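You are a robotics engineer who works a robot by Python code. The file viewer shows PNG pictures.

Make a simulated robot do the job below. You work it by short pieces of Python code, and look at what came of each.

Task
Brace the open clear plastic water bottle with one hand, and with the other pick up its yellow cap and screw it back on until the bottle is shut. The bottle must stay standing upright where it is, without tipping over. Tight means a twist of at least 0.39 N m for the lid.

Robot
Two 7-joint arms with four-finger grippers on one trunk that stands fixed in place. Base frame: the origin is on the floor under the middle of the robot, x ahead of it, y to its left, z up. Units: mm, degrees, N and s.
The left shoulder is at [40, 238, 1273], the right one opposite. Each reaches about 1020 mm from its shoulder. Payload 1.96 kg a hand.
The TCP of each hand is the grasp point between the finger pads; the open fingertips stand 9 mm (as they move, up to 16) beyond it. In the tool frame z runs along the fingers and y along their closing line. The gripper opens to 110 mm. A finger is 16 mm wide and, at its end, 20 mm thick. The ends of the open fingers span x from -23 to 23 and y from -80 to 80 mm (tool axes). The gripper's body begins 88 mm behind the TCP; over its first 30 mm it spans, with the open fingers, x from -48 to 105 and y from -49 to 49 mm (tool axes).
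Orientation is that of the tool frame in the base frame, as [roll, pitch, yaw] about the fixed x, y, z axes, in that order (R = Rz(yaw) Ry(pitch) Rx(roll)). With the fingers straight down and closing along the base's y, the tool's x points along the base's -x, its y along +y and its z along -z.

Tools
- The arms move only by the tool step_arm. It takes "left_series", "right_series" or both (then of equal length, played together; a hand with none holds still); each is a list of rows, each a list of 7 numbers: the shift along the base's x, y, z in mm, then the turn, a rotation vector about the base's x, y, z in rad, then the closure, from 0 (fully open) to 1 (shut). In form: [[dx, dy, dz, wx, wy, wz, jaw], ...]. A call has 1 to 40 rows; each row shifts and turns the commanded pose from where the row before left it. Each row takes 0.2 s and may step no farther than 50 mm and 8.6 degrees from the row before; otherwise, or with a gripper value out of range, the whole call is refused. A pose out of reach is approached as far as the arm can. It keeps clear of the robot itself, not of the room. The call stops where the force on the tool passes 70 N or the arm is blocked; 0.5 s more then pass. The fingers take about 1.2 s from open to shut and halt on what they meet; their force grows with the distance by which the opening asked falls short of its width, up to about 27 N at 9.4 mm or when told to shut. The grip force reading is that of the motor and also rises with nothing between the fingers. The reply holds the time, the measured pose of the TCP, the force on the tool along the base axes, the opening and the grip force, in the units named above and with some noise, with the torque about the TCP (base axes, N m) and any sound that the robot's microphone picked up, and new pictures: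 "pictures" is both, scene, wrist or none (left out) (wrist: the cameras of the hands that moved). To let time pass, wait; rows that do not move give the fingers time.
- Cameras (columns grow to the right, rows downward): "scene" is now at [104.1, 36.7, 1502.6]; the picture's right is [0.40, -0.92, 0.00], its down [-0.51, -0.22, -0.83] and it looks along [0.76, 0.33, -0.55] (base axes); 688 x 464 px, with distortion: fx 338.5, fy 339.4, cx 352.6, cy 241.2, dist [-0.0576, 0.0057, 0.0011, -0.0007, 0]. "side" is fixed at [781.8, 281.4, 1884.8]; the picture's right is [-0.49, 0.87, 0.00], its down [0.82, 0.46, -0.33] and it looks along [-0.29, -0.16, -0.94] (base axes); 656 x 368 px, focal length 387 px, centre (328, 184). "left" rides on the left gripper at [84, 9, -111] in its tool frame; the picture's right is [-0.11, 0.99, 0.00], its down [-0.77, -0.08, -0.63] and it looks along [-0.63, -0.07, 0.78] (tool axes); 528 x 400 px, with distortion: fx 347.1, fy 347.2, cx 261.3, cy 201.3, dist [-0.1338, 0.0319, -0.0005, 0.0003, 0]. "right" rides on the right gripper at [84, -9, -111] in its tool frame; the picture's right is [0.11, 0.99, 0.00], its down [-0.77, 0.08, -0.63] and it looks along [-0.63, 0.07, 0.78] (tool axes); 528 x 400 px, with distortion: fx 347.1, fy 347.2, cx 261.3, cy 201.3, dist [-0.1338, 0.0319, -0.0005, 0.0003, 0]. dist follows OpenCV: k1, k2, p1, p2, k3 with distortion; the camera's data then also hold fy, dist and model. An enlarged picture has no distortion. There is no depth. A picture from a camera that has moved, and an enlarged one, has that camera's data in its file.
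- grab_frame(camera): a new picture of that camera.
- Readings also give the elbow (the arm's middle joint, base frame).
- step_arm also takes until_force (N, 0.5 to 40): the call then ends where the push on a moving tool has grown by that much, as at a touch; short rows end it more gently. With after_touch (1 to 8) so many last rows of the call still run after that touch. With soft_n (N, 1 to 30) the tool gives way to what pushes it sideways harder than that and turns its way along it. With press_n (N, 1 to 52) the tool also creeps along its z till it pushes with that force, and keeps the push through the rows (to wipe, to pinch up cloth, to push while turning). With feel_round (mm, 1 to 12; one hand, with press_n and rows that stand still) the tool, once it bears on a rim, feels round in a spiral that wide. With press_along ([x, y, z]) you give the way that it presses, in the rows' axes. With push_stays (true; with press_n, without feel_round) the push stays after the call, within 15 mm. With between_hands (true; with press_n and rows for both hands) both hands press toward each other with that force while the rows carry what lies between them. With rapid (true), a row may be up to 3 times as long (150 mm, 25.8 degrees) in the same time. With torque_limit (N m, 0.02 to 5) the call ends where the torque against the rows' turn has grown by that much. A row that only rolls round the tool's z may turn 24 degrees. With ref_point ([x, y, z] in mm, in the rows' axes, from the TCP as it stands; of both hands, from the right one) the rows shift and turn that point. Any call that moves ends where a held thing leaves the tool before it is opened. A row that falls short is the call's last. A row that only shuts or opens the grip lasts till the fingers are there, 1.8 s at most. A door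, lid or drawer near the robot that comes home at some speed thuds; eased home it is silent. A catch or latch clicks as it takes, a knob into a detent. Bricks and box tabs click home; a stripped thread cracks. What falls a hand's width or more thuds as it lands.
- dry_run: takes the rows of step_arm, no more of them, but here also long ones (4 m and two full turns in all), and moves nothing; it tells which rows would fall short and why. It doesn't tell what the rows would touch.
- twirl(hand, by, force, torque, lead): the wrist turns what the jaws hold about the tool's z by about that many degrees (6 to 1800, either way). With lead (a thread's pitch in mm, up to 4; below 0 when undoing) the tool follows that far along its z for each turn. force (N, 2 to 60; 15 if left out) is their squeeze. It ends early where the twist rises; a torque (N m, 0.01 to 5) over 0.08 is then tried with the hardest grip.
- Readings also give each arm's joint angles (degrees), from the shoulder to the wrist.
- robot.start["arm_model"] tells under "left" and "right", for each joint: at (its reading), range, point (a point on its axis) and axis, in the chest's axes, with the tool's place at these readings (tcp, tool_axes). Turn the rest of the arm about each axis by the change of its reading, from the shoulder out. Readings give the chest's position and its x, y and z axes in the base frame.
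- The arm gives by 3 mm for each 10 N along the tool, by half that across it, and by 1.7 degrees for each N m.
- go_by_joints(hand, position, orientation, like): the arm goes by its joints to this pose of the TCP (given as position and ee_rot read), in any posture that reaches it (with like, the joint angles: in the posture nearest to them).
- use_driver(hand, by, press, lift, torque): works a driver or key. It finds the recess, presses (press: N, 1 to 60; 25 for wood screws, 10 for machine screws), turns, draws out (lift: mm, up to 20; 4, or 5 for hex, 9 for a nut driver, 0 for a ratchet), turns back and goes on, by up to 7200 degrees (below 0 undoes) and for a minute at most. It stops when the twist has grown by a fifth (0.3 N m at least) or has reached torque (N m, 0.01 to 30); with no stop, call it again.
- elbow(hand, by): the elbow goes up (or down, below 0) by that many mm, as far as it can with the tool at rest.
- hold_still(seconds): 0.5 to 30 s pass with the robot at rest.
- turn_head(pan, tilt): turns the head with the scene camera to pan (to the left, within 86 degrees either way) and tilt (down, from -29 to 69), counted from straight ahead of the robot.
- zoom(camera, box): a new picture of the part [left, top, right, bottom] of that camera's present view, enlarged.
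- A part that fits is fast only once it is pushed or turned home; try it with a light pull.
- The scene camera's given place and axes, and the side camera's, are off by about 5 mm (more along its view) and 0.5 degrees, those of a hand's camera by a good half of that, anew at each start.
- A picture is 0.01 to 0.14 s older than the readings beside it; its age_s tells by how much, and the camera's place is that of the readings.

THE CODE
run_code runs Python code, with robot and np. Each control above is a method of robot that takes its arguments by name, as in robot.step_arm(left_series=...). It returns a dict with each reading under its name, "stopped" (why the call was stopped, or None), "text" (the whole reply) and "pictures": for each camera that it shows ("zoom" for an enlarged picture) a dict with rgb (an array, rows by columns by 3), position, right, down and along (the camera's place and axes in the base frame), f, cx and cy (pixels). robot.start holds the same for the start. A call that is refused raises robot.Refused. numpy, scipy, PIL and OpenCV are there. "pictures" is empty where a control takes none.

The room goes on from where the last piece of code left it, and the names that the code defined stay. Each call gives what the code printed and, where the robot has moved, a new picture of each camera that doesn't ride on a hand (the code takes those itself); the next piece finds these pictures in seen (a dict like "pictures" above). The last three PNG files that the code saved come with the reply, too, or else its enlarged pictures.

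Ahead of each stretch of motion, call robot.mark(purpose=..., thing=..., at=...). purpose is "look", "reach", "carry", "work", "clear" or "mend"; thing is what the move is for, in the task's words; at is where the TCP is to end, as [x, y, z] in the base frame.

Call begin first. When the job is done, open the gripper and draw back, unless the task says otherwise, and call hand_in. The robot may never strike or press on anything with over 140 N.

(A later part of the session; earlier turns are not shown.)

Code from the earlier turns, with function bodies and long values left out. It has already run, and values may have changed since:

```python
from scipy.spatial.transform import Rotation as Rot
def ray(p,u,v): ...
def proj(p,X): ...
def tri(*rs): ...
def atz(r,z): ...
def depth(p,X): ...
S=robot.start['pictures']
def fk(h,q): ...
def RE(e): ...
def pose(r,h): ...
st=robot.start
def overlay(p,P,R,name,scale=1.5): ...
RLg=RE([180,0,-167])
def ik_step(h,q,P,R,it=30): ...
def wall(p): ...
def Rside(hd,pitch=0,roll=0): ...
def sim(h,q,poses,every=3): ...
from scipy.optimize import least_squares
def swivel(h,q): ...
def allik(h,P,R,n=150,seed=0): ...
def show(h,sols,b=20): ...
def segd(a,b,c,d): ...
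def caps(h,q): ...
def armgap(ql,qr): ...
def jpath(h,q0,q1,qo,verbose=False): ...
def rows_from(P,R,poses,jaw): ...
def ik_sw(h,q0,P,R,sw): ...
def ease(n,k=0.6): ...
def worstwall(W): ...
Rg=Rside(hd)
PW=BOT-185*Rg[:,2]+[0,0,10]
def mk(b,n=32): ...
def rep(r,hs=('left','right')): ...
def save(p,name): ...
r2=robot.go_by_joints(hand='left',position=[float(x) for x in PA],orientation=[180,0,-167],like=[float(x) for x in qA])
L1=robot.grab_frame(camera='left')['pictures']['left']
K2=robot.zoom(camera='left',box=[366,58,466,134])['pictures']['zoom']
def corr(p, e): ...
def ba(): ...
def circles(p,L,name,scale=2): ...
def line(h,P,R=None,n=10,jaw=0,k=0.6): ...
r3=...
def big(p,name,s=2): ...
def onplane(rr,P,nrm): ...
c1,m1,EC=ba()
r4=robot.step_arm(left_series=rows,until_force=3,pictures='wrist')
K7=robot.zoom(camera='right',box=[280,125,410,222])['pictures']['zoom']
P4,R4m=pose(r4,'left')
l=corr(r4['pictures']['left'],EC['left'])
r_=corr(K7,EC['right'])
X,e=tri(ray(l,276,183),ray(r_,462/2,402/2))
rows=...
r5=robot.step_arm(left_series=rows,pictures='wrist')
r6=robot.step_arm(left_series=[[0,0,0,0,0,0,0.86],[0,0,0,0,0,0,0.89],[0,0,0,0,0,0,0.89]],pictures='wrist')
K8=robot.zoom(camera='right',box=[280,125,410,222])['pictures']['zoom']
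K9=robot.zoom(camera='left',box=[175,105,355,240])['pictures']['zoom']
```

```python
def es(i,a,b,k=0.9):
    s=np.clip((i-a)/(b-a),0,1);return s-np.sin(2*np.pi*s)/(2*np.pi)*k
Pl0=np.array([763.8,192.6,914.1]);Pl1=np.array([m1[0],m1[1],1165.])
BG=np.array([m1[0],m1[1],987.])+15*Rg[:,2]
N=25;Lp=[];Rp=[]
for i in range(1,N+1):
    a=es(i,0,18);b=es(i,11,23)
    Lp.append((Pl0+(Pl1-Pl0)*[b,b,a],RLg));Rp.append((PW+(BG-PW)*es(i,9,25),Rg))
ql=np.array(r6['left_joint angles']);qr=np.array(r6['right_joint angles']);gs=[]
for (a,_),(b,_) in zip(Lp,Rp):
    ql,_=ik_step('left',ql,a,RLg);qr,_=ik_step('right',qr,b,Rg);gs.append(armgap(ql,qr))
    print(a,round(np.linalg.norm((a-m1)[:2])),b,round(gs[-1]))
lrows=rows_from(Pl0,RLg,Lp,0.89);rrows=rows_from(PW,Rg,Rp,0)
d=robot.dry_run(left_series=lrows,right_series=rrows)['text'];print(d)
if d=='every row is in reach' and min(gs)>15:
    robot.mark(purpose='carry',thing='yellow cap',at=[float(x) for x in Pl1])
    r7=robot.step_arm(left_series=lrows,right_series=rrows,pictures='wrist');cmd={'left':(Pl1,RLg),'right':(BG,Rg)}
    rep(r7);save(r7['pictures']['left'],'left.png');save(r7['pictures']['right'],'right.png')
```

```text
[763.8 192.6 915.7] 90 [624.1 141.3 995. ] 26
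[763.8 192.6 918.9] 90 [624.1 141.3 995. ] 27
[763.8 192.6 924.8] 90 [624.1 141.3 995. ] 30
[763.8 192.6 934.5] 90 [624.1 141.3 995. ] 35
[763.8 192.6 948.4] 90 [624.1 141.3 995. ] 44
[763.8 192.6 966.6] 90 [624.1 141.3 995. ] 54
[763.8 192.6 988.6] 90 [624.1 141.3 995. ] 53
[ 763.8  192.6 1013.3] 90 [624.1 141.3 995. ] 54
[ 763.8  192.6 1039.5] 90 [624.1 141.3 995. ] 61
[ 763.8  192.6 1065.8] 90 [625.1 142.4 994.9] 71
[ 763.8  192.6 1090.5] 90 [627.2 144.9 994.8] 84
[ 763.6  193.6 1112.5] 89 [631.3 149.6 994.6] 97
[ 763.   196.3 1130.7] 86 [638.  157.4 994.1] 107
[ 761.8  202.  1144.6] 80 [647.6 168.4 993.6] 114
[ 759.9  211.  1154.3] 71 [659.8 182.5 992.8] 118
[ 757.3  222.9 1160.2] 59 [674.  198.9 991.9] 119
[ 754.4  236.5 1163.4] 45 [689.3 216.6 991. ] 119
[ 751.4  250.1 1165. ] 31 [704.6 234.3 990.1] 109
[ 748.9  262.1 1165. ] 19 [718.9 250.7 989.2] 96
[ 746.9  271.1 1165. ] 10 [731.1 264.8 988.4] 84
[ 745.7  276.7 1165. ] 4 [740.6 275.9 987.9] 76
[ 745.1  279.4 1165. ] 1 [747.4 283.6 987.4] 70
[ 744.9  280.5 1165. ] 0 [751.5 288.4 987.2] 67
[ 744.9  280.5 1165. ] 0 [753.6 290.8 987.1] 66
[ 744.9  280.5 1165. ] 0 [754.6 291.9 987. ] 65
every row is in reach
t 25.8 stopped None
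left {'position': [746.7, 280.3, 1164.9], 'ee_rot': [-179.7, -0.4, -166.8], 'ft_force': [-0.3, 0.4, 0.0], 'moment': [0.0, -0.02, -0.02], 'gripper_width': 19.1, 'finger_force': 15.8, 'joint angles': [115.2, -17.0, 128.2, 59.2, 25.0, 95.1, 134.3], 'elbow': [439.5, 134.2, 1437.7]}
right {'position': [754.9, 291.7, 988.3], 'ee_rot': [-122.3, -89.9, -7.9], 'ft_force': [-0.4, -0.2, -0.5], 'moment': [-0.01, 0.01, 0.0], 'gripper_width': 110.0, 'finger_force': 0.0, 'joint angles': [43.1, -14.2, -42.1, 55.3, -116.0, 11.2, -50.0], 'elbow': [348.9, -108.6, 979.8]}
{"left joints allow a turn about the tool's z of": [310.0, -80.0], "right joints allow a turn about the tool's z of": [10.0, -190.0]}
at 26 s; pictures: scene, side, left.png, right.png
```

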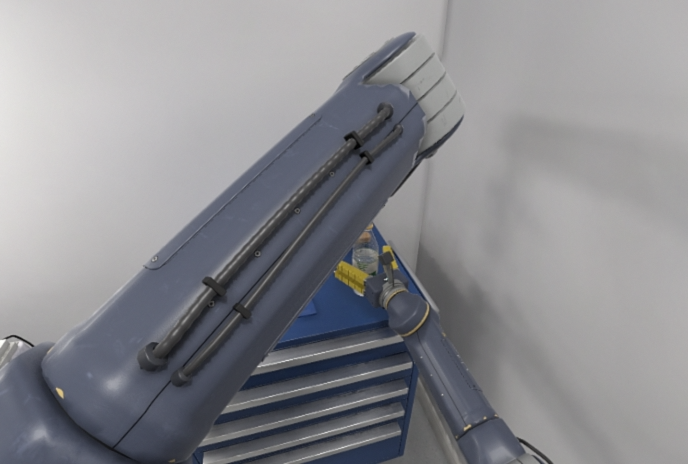

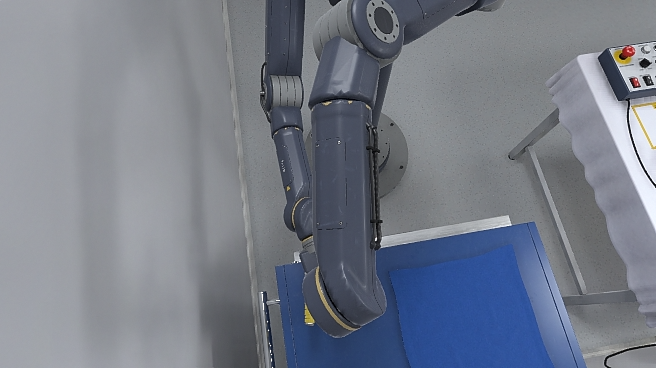

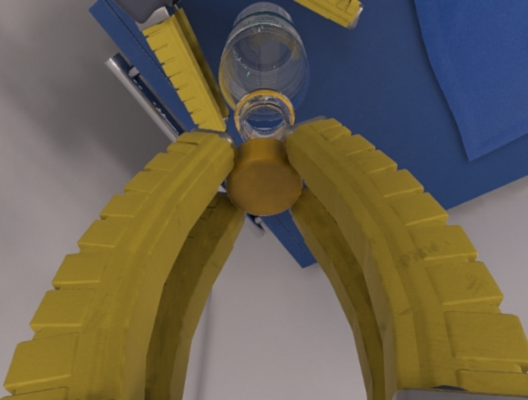

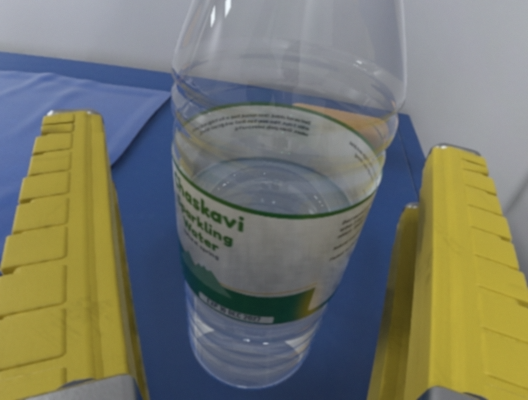

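```python
P7,R7=pose(r7,'right');rr=corr(r7['pictures']['right'],EC['right'])
# label top edge circle
def fitcirc(p,uvs,z=None,r=None,x0=None):
    def f(x):
        zz=z if z is not None else x[2];r0=r if r is not None else x[2]
        return [np.linalg.norm(atz(ray(p,*uv),zz)[:2]-x[:2])-r0 for uv in uvs]
    s=least_squares(f,x0);return s.x,np.abs(s.fun).max()
print(fitcirc(rr,[(172,152),(185,182),(230,207),(290,218),(345,212),(376,192),(380,160),(345,124),(300,107),(255,103),(205,114)],r=32.6,x0=[745,280,1012]))
for a,b in (((101,114),(430,150)),((45,114),(483,155))):
    X=[R7.T@(onplane(ray(rr,*uv),P7+23*R7[:,0],R7[:,0])-P7) for uv in (a,b)];print(X,(X[0]+X[1])/2)
print(R7.T@(np.array([m1[0],m1[1],988])-P7))
K10=robot.zoom(camera='left',box=[205,75,325,165])['pictures']['zoom']
circles(corr(K10,EC['left']),[(m1,12.7,(255,0,0))],'o2.png')
circles(rr,[([m1[0],m1[1],1012],32.6,(255,0,0)),([m1[0],m1[1],965],32.6,(255,0,0))],'o1.png')
```

```text
(array([ 743.5,  277.7, 1016.5]), np.float64(1.3188159492967202))
[array([ 23. , -64.3,   4. ]), array([23. , 60.2,  0.8])] [23.  -2.1  2.4]
[array([ 23. , -84.6,   1. ]), array([23. , 84.3,  2.2])] [23.  -0.1  1.6]
[ -0.3  -0.4 -15. ]
at 26 s; pictures: o2.png, o1.png
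```

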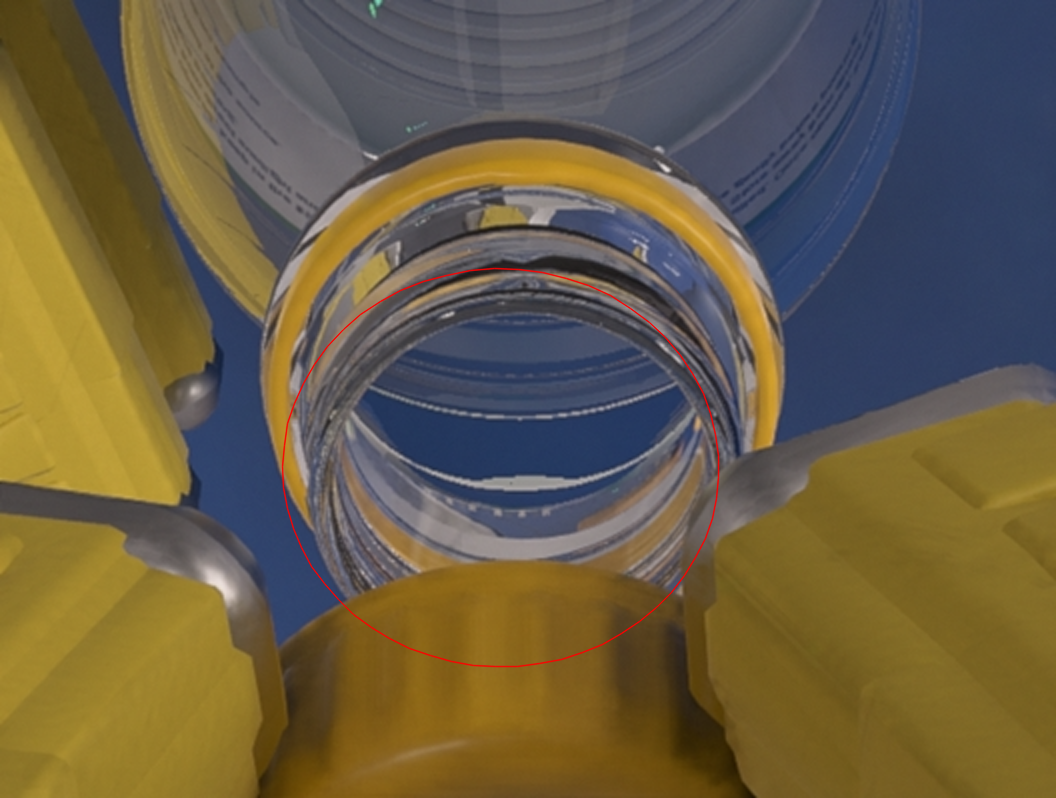

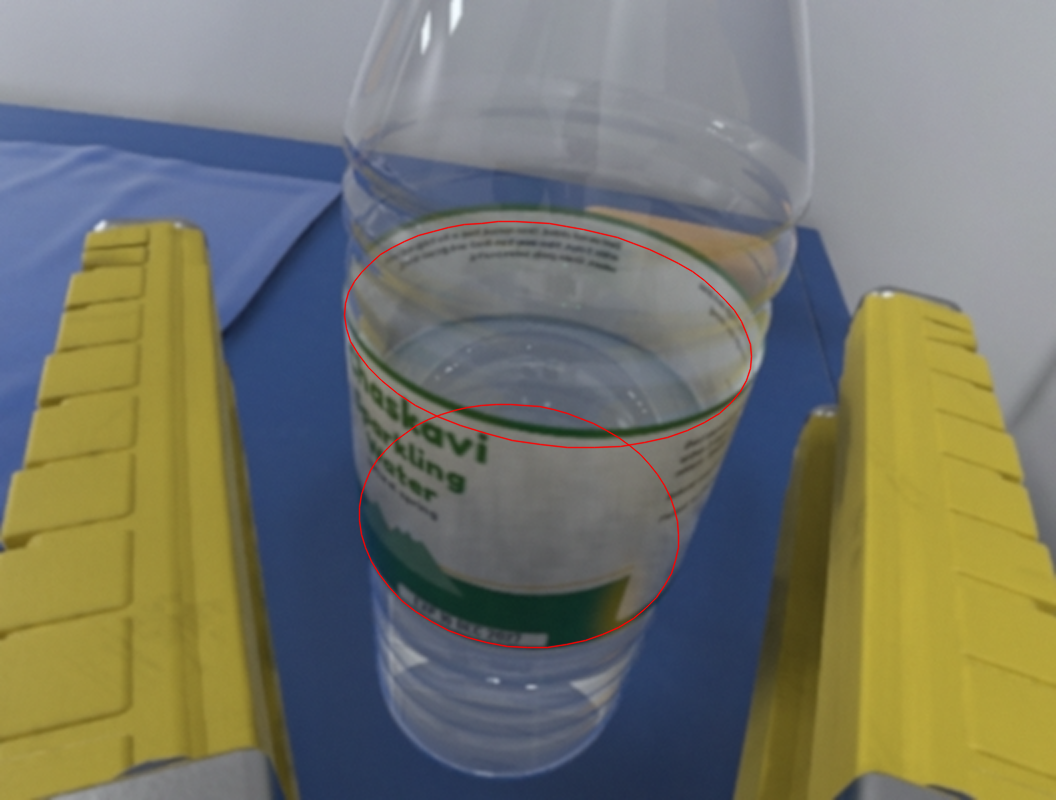

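```python
robot.mark(purpose='work',thing='water bottle',at=[float(x) for x in BG])
r8=robot.step_arm(right_series=[[0,0,0,0,0,0,j] for j in (0.15,0.3,0.38,0.43,0.47,0.51,0.54,0.54,0.54)],pictures='wrist')
rep(r8);save(r8['pictures']['right'],'right.png')
K11=robot.zoom(camera='left',box=[205,75,325,165])['pictures']['zoom']
circles(corr(K11,EC['left']),[(m1,12.7,(255,0,0))],'o2.png')
```

```text
t 29.4 stopped None
left {'position': [746.7, 280.1, 1164.9], 'ee_rot': [-179.7, -0.4, -166.8], 'ft_force': [0.3, 0.6, 0.4], 'mean force': [-0.15, -0.12, -0.05], 'moment': [-0.05, 0.01, -0.01], 'gripper_width': 19.1, 'finger_force': 15.7, 'joint angles': [115.1, -17.0, 128.2, 59.2, 25.0, 95.1, 134.3], 'elbow': [439.5, 134.2, 1437.7]}
right {'position': [755.3, 293.5, 988.3], 'ee_rot': [-112.0, -89.8, -18.2], 'ft_force': [0.3, -0.5, -0.1], 'mean force': [-0.03, -0.04, 0.13], 'moment': [-0.03, -0.01, -0.01], 'gripper_width': 57.0, 'finger_force': 13.1, 'joint angles': [43.1, -14.3, -42.1, 55.2, -115.9, 11.1, -50.1], 'elbow': [346.8, -106.0, 981.8]}
{"right joints allow a turn about the tool's z of": [10.0, -190.0]}
at 29 s; pictures: scene, side, right.png, o2.png
```

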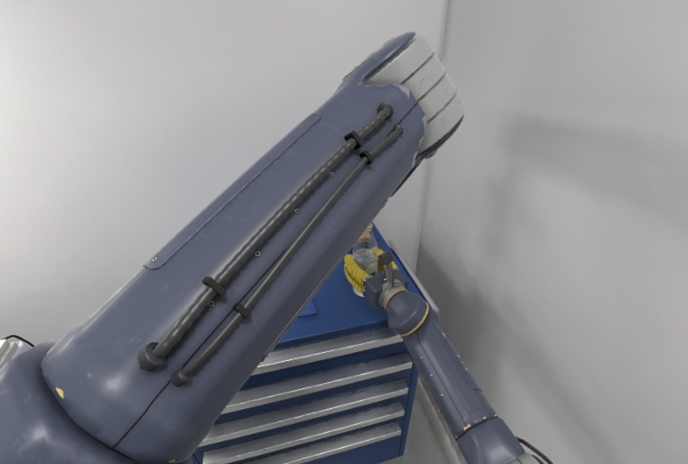

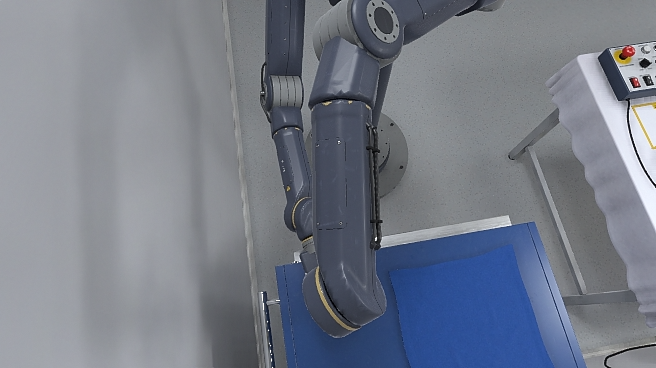

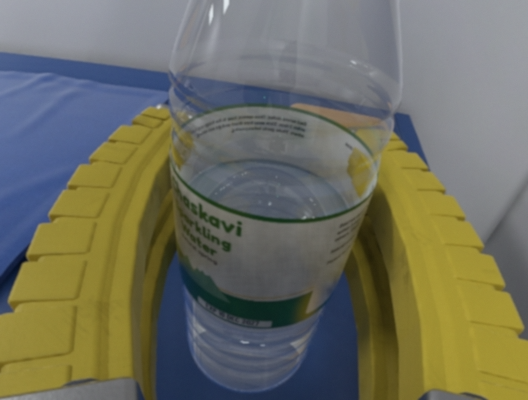

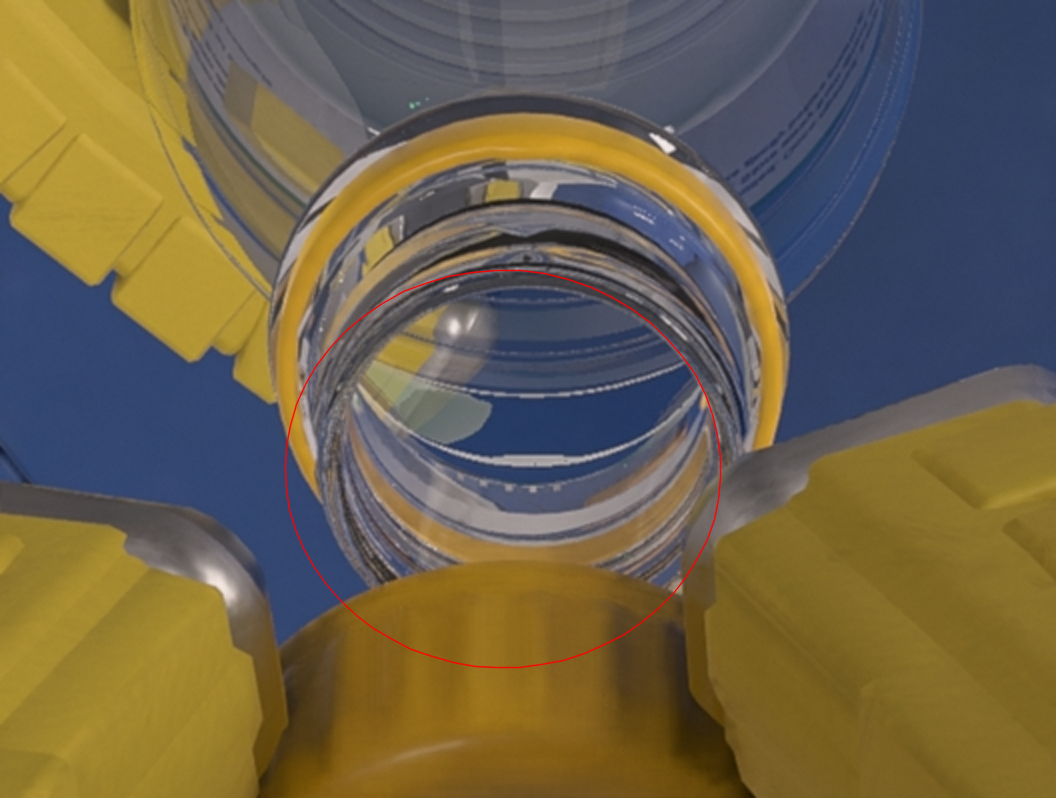

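```python
r9=robot.step_arm(right_series=[[0,0,0,0,0,0,0.58],[0,0,0,0,0,0,0.58]],pictures='wrist')
rep(r9)
K11=robot.zoom(camera='left',box=[205,75,325,165])['pictures']['zoom'];big(K11,'o1.png')
K12=robot.zoom(camera='left',box=[205,132,325,222])['pictures']['zoom'];big(K12,'o2.png')
```

```text
t 30.4 stopped None
left {'position': [746.6, 280.2, 1164.9], 'ee_rot': [-179.7, -0.4, -166.8], 'ft_force': [-0.2, 0.4, -0.4], 'mean force': [0.12, 0.24, -0.07], 'moment': [0.02, 0.01, 0.0], 'gripper_width': 19.1, 'finger_force': 15.5, 'joint angles': [115.1, -17.0, 128.2, 59.2, 25.0, 95.1, 134.3], 'elbow': [439.5, 134.2, 1437.7]}
right {'position': [755.6, 293.7, 988.3], 'ee_rot': [-115.2, -89.6, -15.0], 'ft_force': [-0.7, 1.0, 1.2], 'mean force': [0.02, 0.62, 0.21], 'moment': [0.01, 0.05, -0.03], 'gripper_width': 56.2, 'finger_force': 19.7, 'joint angles': [43.1, -14.4, -41.9, 55.1, -116.2, 11.2, -49.9], 'elbow': [346.8, -106.0, 981.8]}
{"right joints allow a turn about the tool's z of": [10.0, -190.0]}
at 30 s; pictures: scene, side, o1.png, o2.png
```

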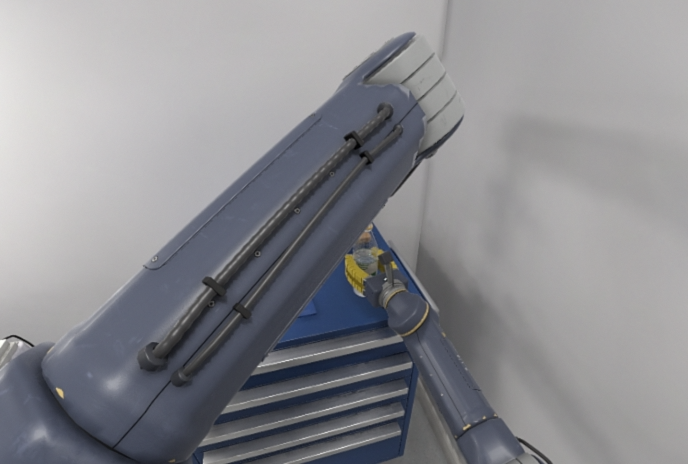

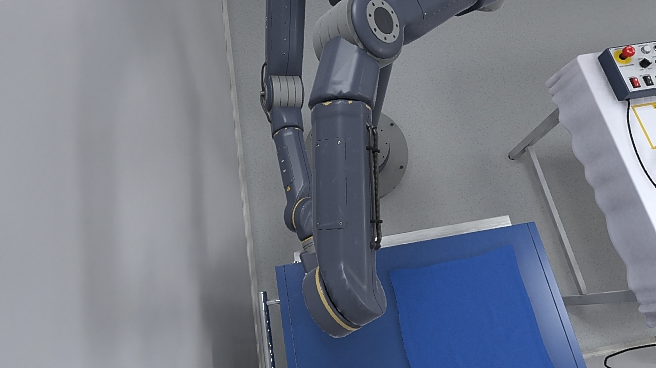

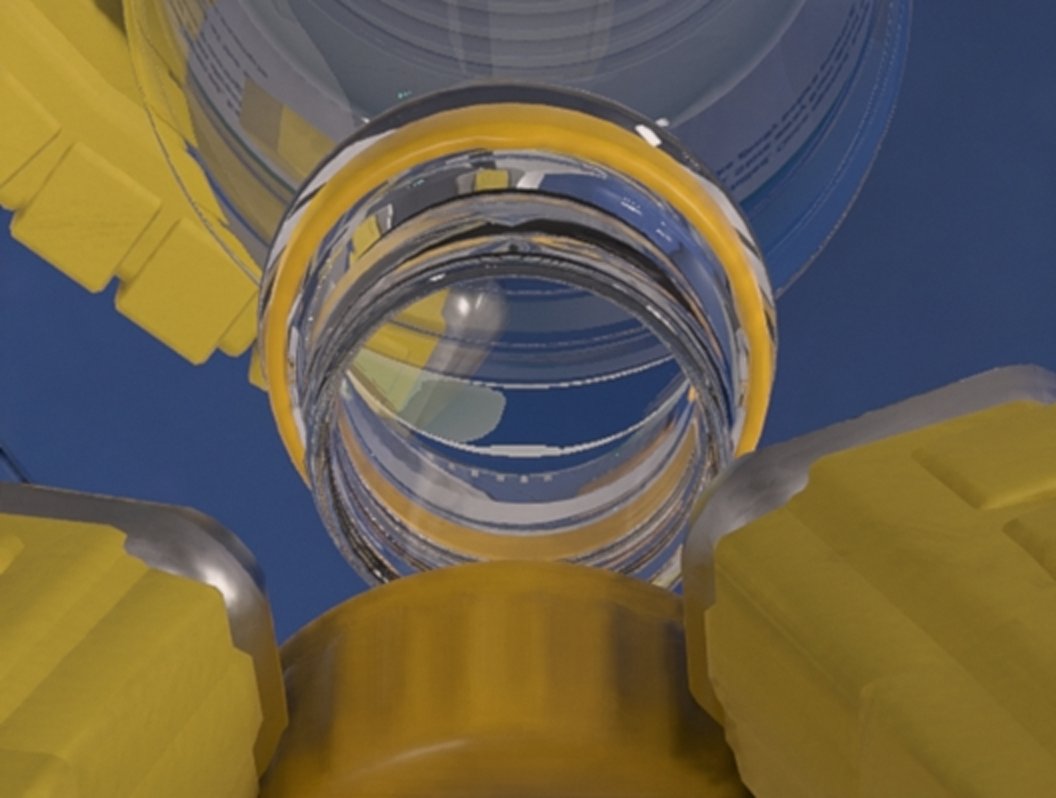

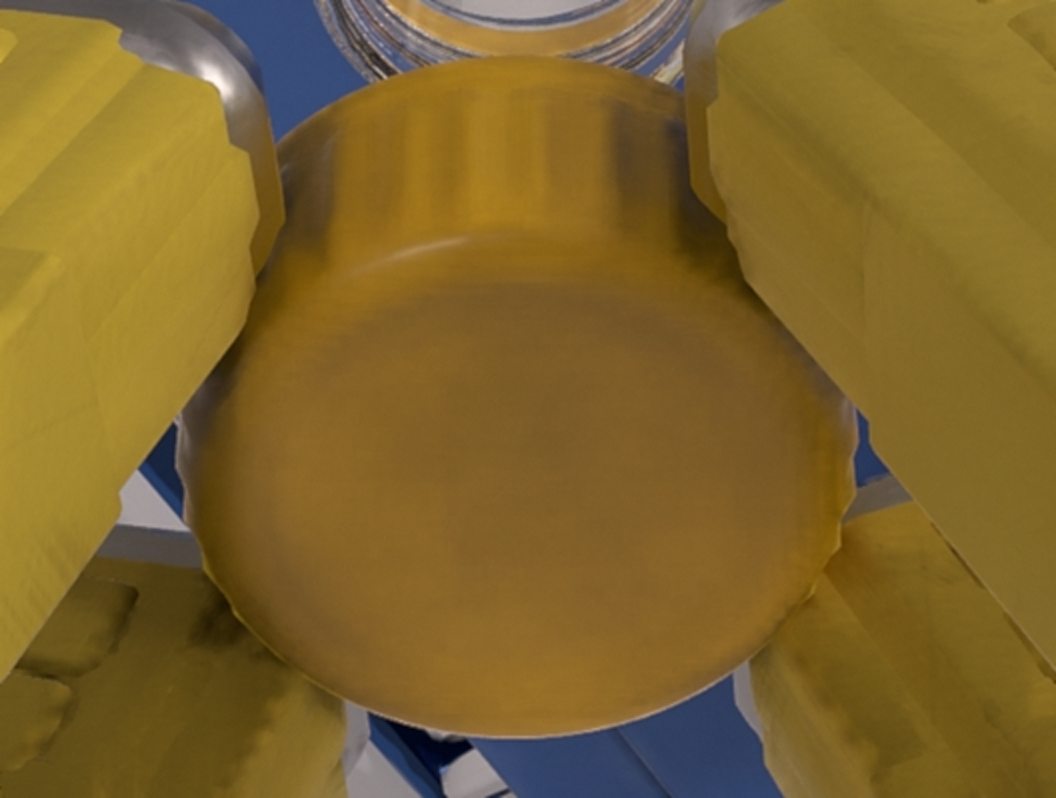

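```python
P9,R9=pose(r9,'left');P6,R6=pose(r6,'left')
a=corr(K11,EC['left']);b=corr(K12,EC['left']);k9=corr(K9,EC['left'])
h2=lambda L:[((u+.5)/2-.5,(v+.5)/2-.5) for u,v in L]
mo=h2([(305,460),(315,510),(340,556),(370,586),(320,385),(365,315),(430,269),(515,251),(600,268),(670,312),(717,375),(733,440)])
for z in (1113,1115.2,1117): print('mouth',z,fitcirc(a,mo,z=z,x0=[745,280,12]))
print('mouth r',fitcirc(a,mo,r=12.7,x0=[745,280,1115]))
fl=h2([(258,330),(270,255),(320,170),(410,103),(515,82),(620,102),(710,165),(760,245),(776,325)])
fl0=[(98,215),(103,185),(125,140),(165,95),(215,66),(265,56),(310,61)]
for z in (1098,1100,1102): print('flange',z,fitcirc(a,fl,z=z,x0=[745,280,16]),fitcirc(corr(K2,EC['left']),fl0,z=z,x0=[745,280,16]))
top=h2([(235,615),(290,667),(350,705),(430,730),(520,738),(610,727),(690,697),(750,660),(810,597)])
bot=h2([(280,138),(340,100),(420,67),(515,55),(610,66),(680,91)])
top9=h2([(335,577),(410,632),(470,651),(522,655),(580,649),(672,607),(718,560)])
bot9=h2([(368,259),(410,231),(470,209),(520,203),(580,210),(628,227)])
for nm,p,P,R,t_,b_ in (('table',k9,P6,R6,top9,bot9),('now',b,P9,R9,top,bot)):
    for dz in (0.2,1.2):
        x,e=fitcirc(p,t_,z=P[2]+dz,x0=[P[0],P[1],15]);y,e2=fitcirc(p,b_,z=P[2]+dz-11.7,x0=[P[0],P[1],15])
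        print(nm,dz,'top',(R.T@(np.r_[x[:2],P[2]+dz]-P)).round(2).tolist(),x[2].round(2),'bot',(R.T@(np.r_[y[:2],P[2]+dz-11.7]-P)).round(2).tolist(),y[2].round(2))
    print([(R.T@(onplane(ray(p,*uv),P+zz*R[:,2],R[:,2])-P)).round(2).tolist() for uv,zz in ((t_[len(t_)//2],-0.2),(b_[3],11.5))])
```

```text
mouth 1113 (array([744.6, 281.5,  12.5]), np.float64(0.14823995349879304))
mouth 1115.2 (array([743.5, 281.3,  12.4]), np.float64(0.14621432655843059))
mouth 1117 (array([742.6, 281.2,  12.2]), np.float64(0.1445569954561865))
mouth r (array([ 745.6,  281.6, 1111. ]), np.float64(0.1502740566368992))
flange 1098 (array([744.1, 281.2,  16.2]), np.float64(0.07336738548261934)) (array([745.1, 280.9,  16.2]), np.float64(0.09493262375413636))
flange 1100 (array([743.2, 281.1,  16. ]), np.float64(0.07253366977461617)) (array([744.4, 279.9,  16.1]), np.float64(0.0939662577450111))
flange 1102 (array([742.3, 281. ,  15.8]), np.float64(0.07169995458816203)) (array([743.8, 278.9,  15.9]), np.float64(0.09299988732445286))
table 0.2 top [0.7, -1.83, -0.19] 15.2 bot [0.81, -1.6, 11.51] 15.27
table 1.2 top [1.45, -1.77, -1.2] 15.06 bot [1.48, -1.55, 10.5] 15.14
[[-14.36, -3.12, -0.2], [16.02, -0.3, 11.5]]
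now 0.2 top [1.49, 1.55, -0.2] 14.92 bot [0.91, 1.69, 11.5] 15.83
now 1.2 top [2.24, 1.62, -1.19] 14.78 bot [1.59, 1.75, 10.5] 15.7
[[-13.45, 0.38, -0.2], [16.75, 3.1, 11.5]]
at 30 s; pictures: none, as the robot has not moved
```

```python
for nm,p,r in (('start',S['left'],st),('L1',L1,r2),('K2',K2,r2),('r3',r3['pictures']['left'],r3),('r4',r4['pictures']['left'],r4),('r6',r6['pictures']['left'],r6),('K9',K9,r6),('r7',r7['pictures']['left'],r7),('K11',K11,r9),('K12',K12,r9)):
    P,R=pose(r,'left');pf,Rf,_,_=fk('left',r['left_joint angles'])
    print(nm,(R.T@(p['position']-P)).round(1),(R.T@p['along']).round(4).tolist(),(R.T@p['right']).round(4).tolist(),p['f'],p['cx'],p['cy'],'fk-P',pf-P,Rot.from_matrix(Rf@R.T).as_rotvec(degrees=True).round(2).tolist())
```

```text
start [  84.1   10.6 -112.2] [-0.627, -0.0683, 0.7759] [-0.1083, 0.9942, 0.0001] 347.1 261.3 201.3 fk-P [-0.7  0.6  0.1] [0.12, -0.05, -0.08]
L1 [  81.9   10.7 -111.3] [-0.627, -0.067, 0.7763] [-0.1068, 0.9943, -0.0003] 347.1 261.3 201.3 fk-P [ 0.8  2.  -0.1] [-0.04, 0.01, 0.01]
K2 [  81.9   10.7 -111.3] [-0.627, -0.067, 0.7763] [-0.1068, 0.9943, -0.0003] 1622.4 -498.1 718.3 fk-P [ 0.8  2.  -0.1] [-0.04, 0.01, 0.01]
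r3 [  81.8    9.3 -112.1] [-0.6257, -0.0675, 0.7772] [-0.1065, 0.9942, 0.0006] 347.1 261.3 201.3 fk-P [1.  1.6 0.3] [0.01, -0.0, 0.05]
r4 [  83.1   10.  -113. ] [-0.6267, -0.0694, 0.776] [-0.1103, 0.994, -0.0002] 347.1 261.3 201.3 fk-P [-0.9  1.   0.9] [0.02, 0.03, -0.19]
r6 [  81.5    7.9 -111.2] [-0.6272, -0.0649, 0.7761] [-0.1043, 0.9945, -0.001] 347.1 261.3 201.3 fk-P [ 0.9 -0.   0.3] [0.21, -0.06, 0.08]
K9 [  81.5    7.9 -111.2] [-0.6272, -0.0649, 0.7761] [-0.1043, 0.9945, -0.001] 999.1 253.0 284.4 fk-P [ 0.9 -0.   0.3] [0.21, -0.06, 0.08]
r7 [  82.5   11.6 -110.5] [-0.6306, -0.0671, 0.7732] [-0.1051, 0.9944, 0.0006] 347.1 261.3 201.3 fk-P [-0.4  1.9  0.3] [-0.01, -0.24, 0.14]
K11 [  82.4   11.7 -110.6] [-0.6305, -0.0673, 0.7732] [-0.1051, 0.9944, 0.0008] 1494.9 247.7 555.6 fk-P [-0.5  2.  -1. ] [-0.01, -0.14, 0.14]
K12 [  82.4   11.7 -110.6] [-0.6305, -0.0673, 0.7732] [-0.1051, 0.9944, 0.0008] 1513.0 247.5 306.5 fk-P [-0.5  2.  -1. ] [-0.01, -0.14, 0.14]
at 30 s; pictures: none, as the robot has not moved
```

```python
dz=[-3,-5,-5,-5,-5,-5,-4,-3,-2.5,-2,-2,-1.5,-1.5,-1.2,-1.2,-1.1]
rows=[[(-0.25 if i<4 else 0),(-0.05 if i<4 else 0),d,0,0,0,0.89] for i,d in enumerate(dz)]
print(sum(dz))
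robot.mark(purpose='carry',thing='yellow cap',at=[744,280.3,1119])
r10=robot.step_arm(left_series=rows,until_force=3,pictures='wrist')
rep(r10);save(r10['pictures']['left'],'left.png');print(r10['pictures']['left']['position']-K11['position'])
K13=robot.zoom(camera='left',box=[185,100,345,222])['pictures']['zoom'];big(K13,'o1.png')
K14=robot.zoom(camera='scene',box=[310,205,425,282])['pictures']['zoom'];save(K14,'o2.png')
```

```text
-48.0
t 34.0 stopped stopped in row 16 (left hand): the force on the tool changed by as much as was asked; the commanded pose now lies on the row's line, as far along as the tool got
left {'position': [744.4, 281.9, 1121.6], 'ee_rot': [-179.7, -0.3, -166.8], 'ft_force': [0.1, -0.2, 0.6], 'moment': [-0.02, -0.02, -0.01], 'gripper_width': 19.1, 'finger_force': 16.1, 'joint angles': [112.6, -17.8, 128.8, 61.9, 29.0, 89.8, 134.8], 'elbow': [445.2, 126.8, 1420.9]}
right {'position': [755.4, 293.4, 988.3], 'ee_rot': [-122.0, -89.8, -8.1], 'ft_force': [0.6, 0.5, 1.2], 'moment': [-0.03, 0.0, 0.01], 'gripper_width': 56.2, 'finger_force': 19.3, 'joint angles': [43.1, -14.3, -42.1, 55.2, -115.9, 11.1, -50.1], 'elbow': [346.8, -106.0, 981.8]}
{"left joints allow a turn about the tool's z of": [310.0, -80.0], 'stopped in row 16 (left hand)': "the force on the tool changed by as much as was asked; the commanded pose now lies on the row's line, as far along as the tool got"}
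[ -2.7  -1.6 -42.8]
at 34 s; pictures: scene, side, left.png, o1.png, o2.png
```

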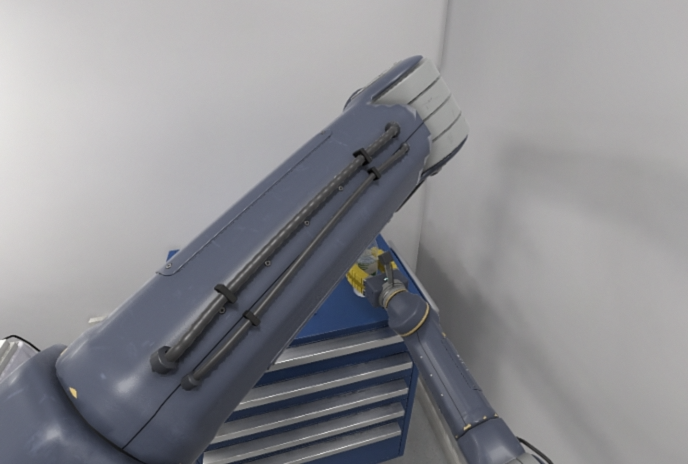

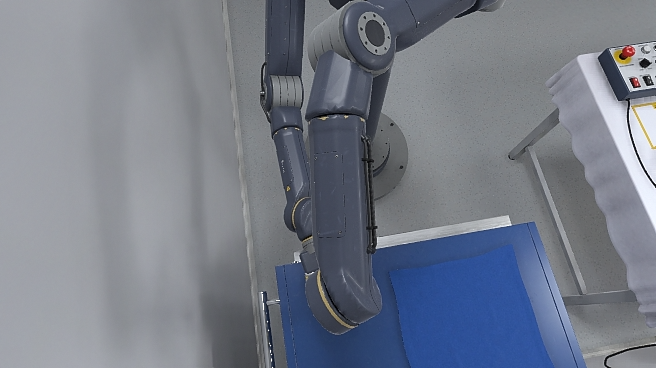

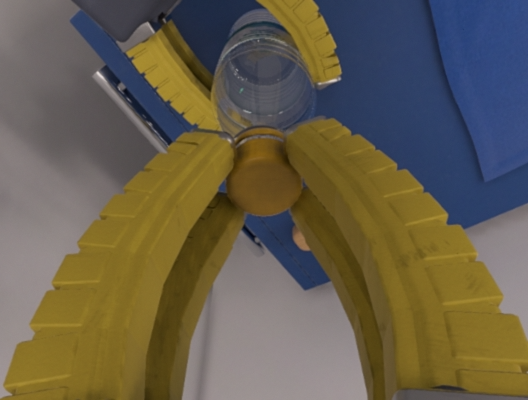

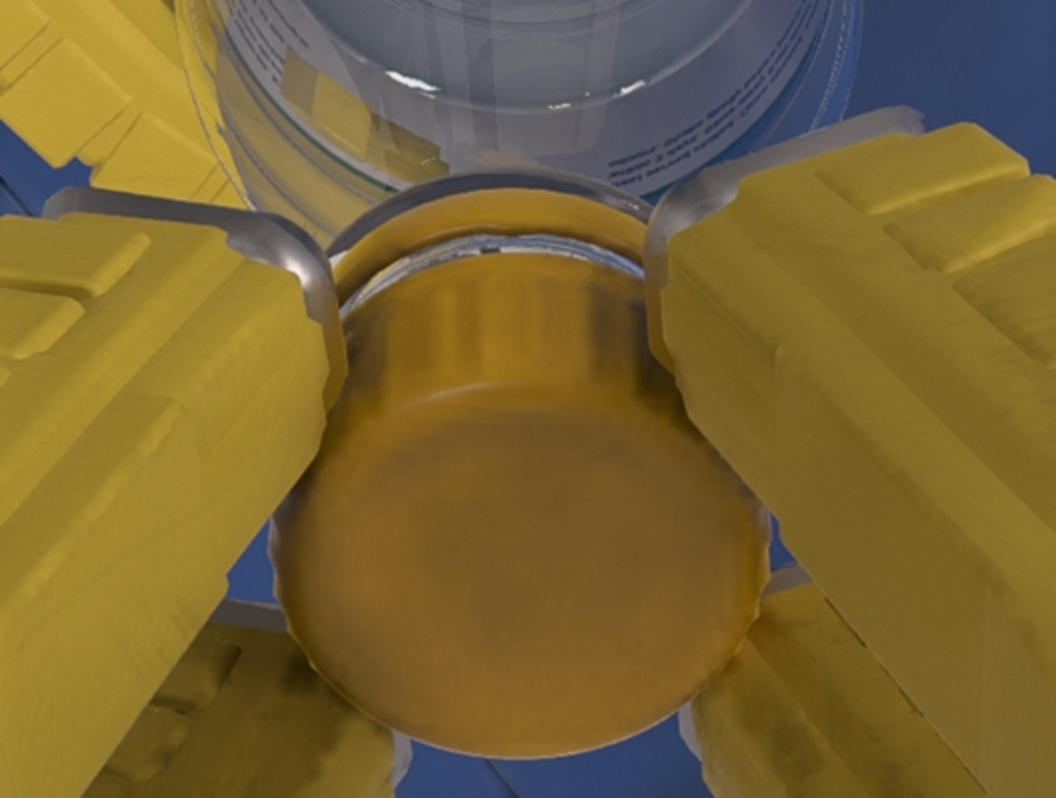

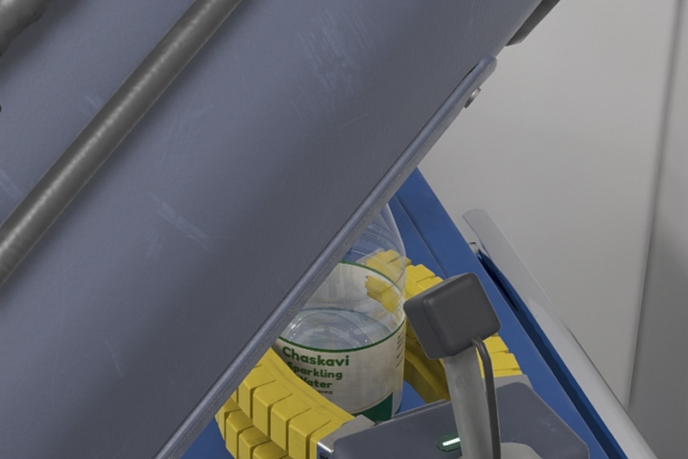

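```python
k=corr(K13,EC['left']);P10,R10=pose(r10,'left')
fl=h2([(328,248),(370,211),(430,181),(505,168),(580,178),(650,207)])
bt=h2([(345,316),(390,283),(450,260),(518,251),(590,260),(643,280)])
for z in (1097,1099,1101):
    def f(x): return [np.linalg.norm(atz(ray(k,*uv),z)[:2]-x)-16.1 for uv in fl]
    print('flange',z,least_squares(f,[744,281]).x,fitcirc(k,fl,z=z,x0=[744,281,16]))
zc=1164.9-42.8-11.0
print('cap bottom',zc,fitcirc(k,bt,z=zc,x0=[744,281,16]))
print(np.array([745.05,281.6])+(K13['position']-K11['position'])[:2])
```

```text
flange 1097 [744.3 279.6] (array([744.3, 279.6,  16.1]), np.float64(0.06705990106550175))
flange 1099 [743.3 279.5] (array([743.1, 279.4,  15.9]), np.float64(0.06606049977959039))
flange 1101 [742.3 279.4] (array([741.8, 279.3,  15.6]), np.float64(0.06506109799970261))
cap bottom 1111.1000000000001 (array([741.7, 279.7,  15.2]), np.float64(0.02747699412780591))
[742.4 280. ]
at 34 s; pictures: none, as the robot has not moved
```

```python
def turnrows(degs,jaw): return [[0,0,0,0,0,-float(np.radians(d)),jaw] for d in degs]
degs=[3,6]+[8.5]*32+[6,3]
print(sum(degs),robot.dry_run(left_series=turnrows(degs,0.89))['text'])
robot.mark(purpose='work',thing='yellow cap',at=[744,281,1118])
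r11=robot.step_arm(left_series=turnrows(degs,0.89),press_n=5,torque_limit=0.2,pictures='wrist')
rep(r11);save(r11['pictures']['left'],'left.png')
K15=robot.zoom(camera='left',box=[185,100,345,222])['pictures']['zoom'];big(K15,'o1.png')
save(robot.grab_frame(camera='right')['pictures']['right'],'right.png')
```

```text
290.0 every row is in reach
t 41.0 stopped stopped in row 33 (left hand): the torque grew by the amount asked; the commanded pose is now the measured one
left {'position': [743.4, 282.1, 1117.6], 'ee_rot': [-179.9, 0.0, -59.6], 'ft_force': [-1.9, 0.0, 1.6], 'moment': [-0.04, 0.01, -0.25], 'gripper_width': 18.7, 'finger_force': 14.7, 'joint angles': [118.0, -12.4, 145.8, 62.4, 16.4, 79.4, -107.0], 'elbow': [438.5, 164.2, 1452.1]}
right {'position': [755.5, 293.5, 988.3], 'ee_rot': [-127.6, -89.7, -2.4], 'ft_force': [1.5, 0.3, 0.2], 'moment': [0.05, 0.11, 0.25], 'gripper_width': 55.7, 'finger_force': 17.5, 'joint angles': [43.1, -14.4, -42.0, 55.2, -116.2, 11.4, -49.9], 'elbow': [346.8, -106.0, 981.8]}
{"left joints allow a turn about the tool's z of": [60.0, -330.0], 'stopped in row 33 (left hand)': 'the torque grew by the amount asked; the commanded pose is now the measured one'}
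at 41 s; pictures: scene, side, left.png, o1.png, right.png
```

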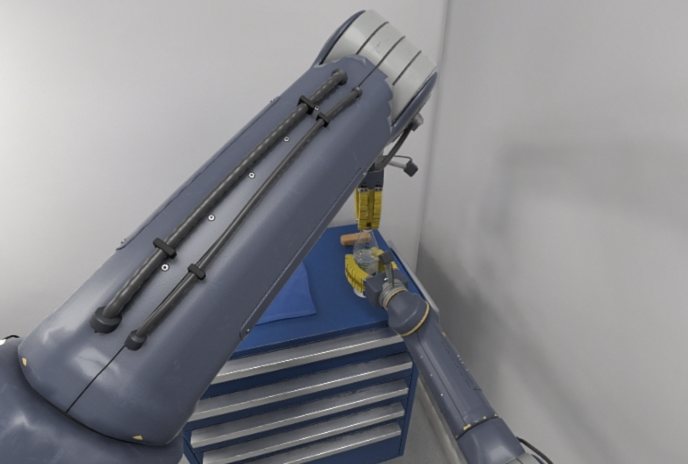

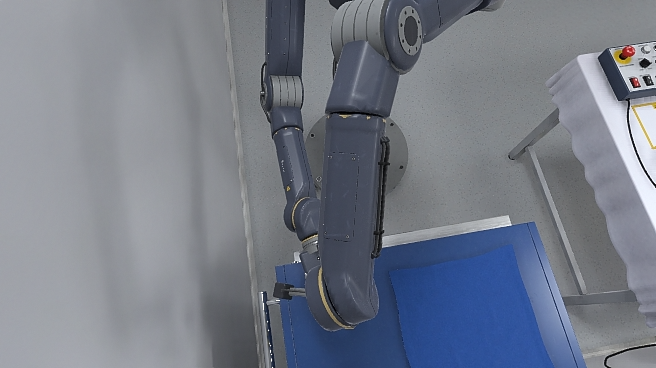

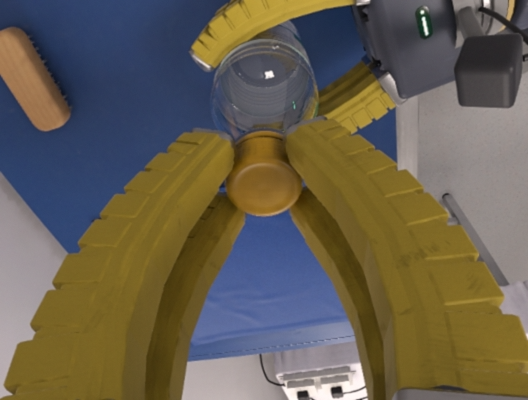

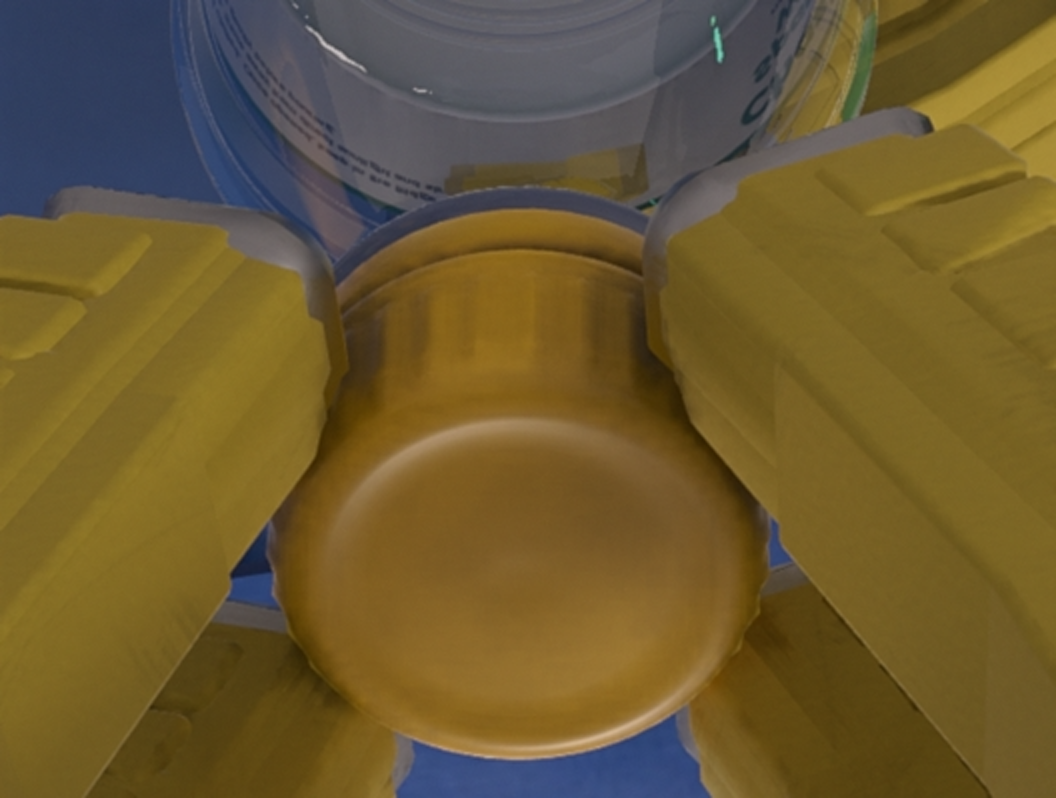

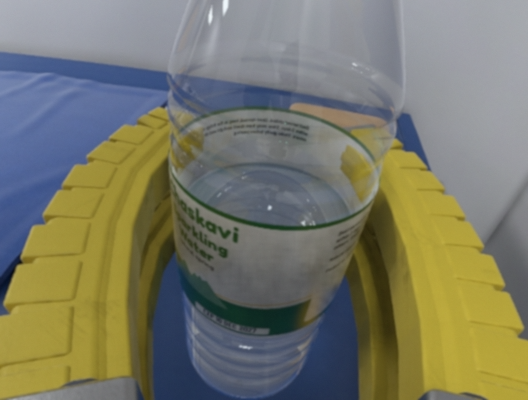

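```python
K16=robot.zoom(camera='scene',box=[310,190,425,267])['pictures']['zoom'];big(K16,'o1.png',1.5)
lr=turnrows([0,0,1,1.5,1.5,1,0,0,0],1.0)
r12=robot.step_arm(left_series=lr,right_series=[[0,0,0,0,0,0,0.62]]*len(lr),torque_limit=0.8,pictures='wrist')
rep(r12);save(r12['pictures']['right'],'right.png')
K15b=robot.zoom(camera='left',box=[185,100,345,222])['pictures']['zoom'];big(K15b,'o2.png')
```

```text
t 43.0 stopped None
left {'position': [743.6, 282.4, 1117.9], 'ee_rot': [-179.8, -0.3, -63.7], 'ft_force': [0.8, -1.0, 0.0], 'mean force': [0.97, -0.54, -0.31], 'moment': [0.01, -0.02, 0.24], 'gripper_width': 17.7, 'finger_force': 27.7, 'joint angles': [117.0, -13.6, 142.2, 62.4, 19.6, 81.2, -113.6], 'elbow': [439.2, 152.5, 1447.2]}
right {'position': [755.1, 293.3, 989.1], 'ee_rot': [-102.6, -89.9, -28.4], 'ft_force': [-0.7, 0.8, 2.5], 'mean force': [-1.62, 0.65, 1.88], 'moment': [-0.03, -0.02, -0.27], 'gripper_width': 55.7, 'finger_force': 17.5, 'joint angles': [42.5, -15.2, -40.5, 55.0, -118.8, 11.2, -49.2], 'elbow': [345.9, -100.3, 979.6]}
{"left joints allow a turn about the tool's z of": [60.0, -340.0], "right joints allow a turn about the tool's z of": [0.0, -190.0]}
at 43 s; pictures: scene, side, o1.png, right.png, o2.png
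```

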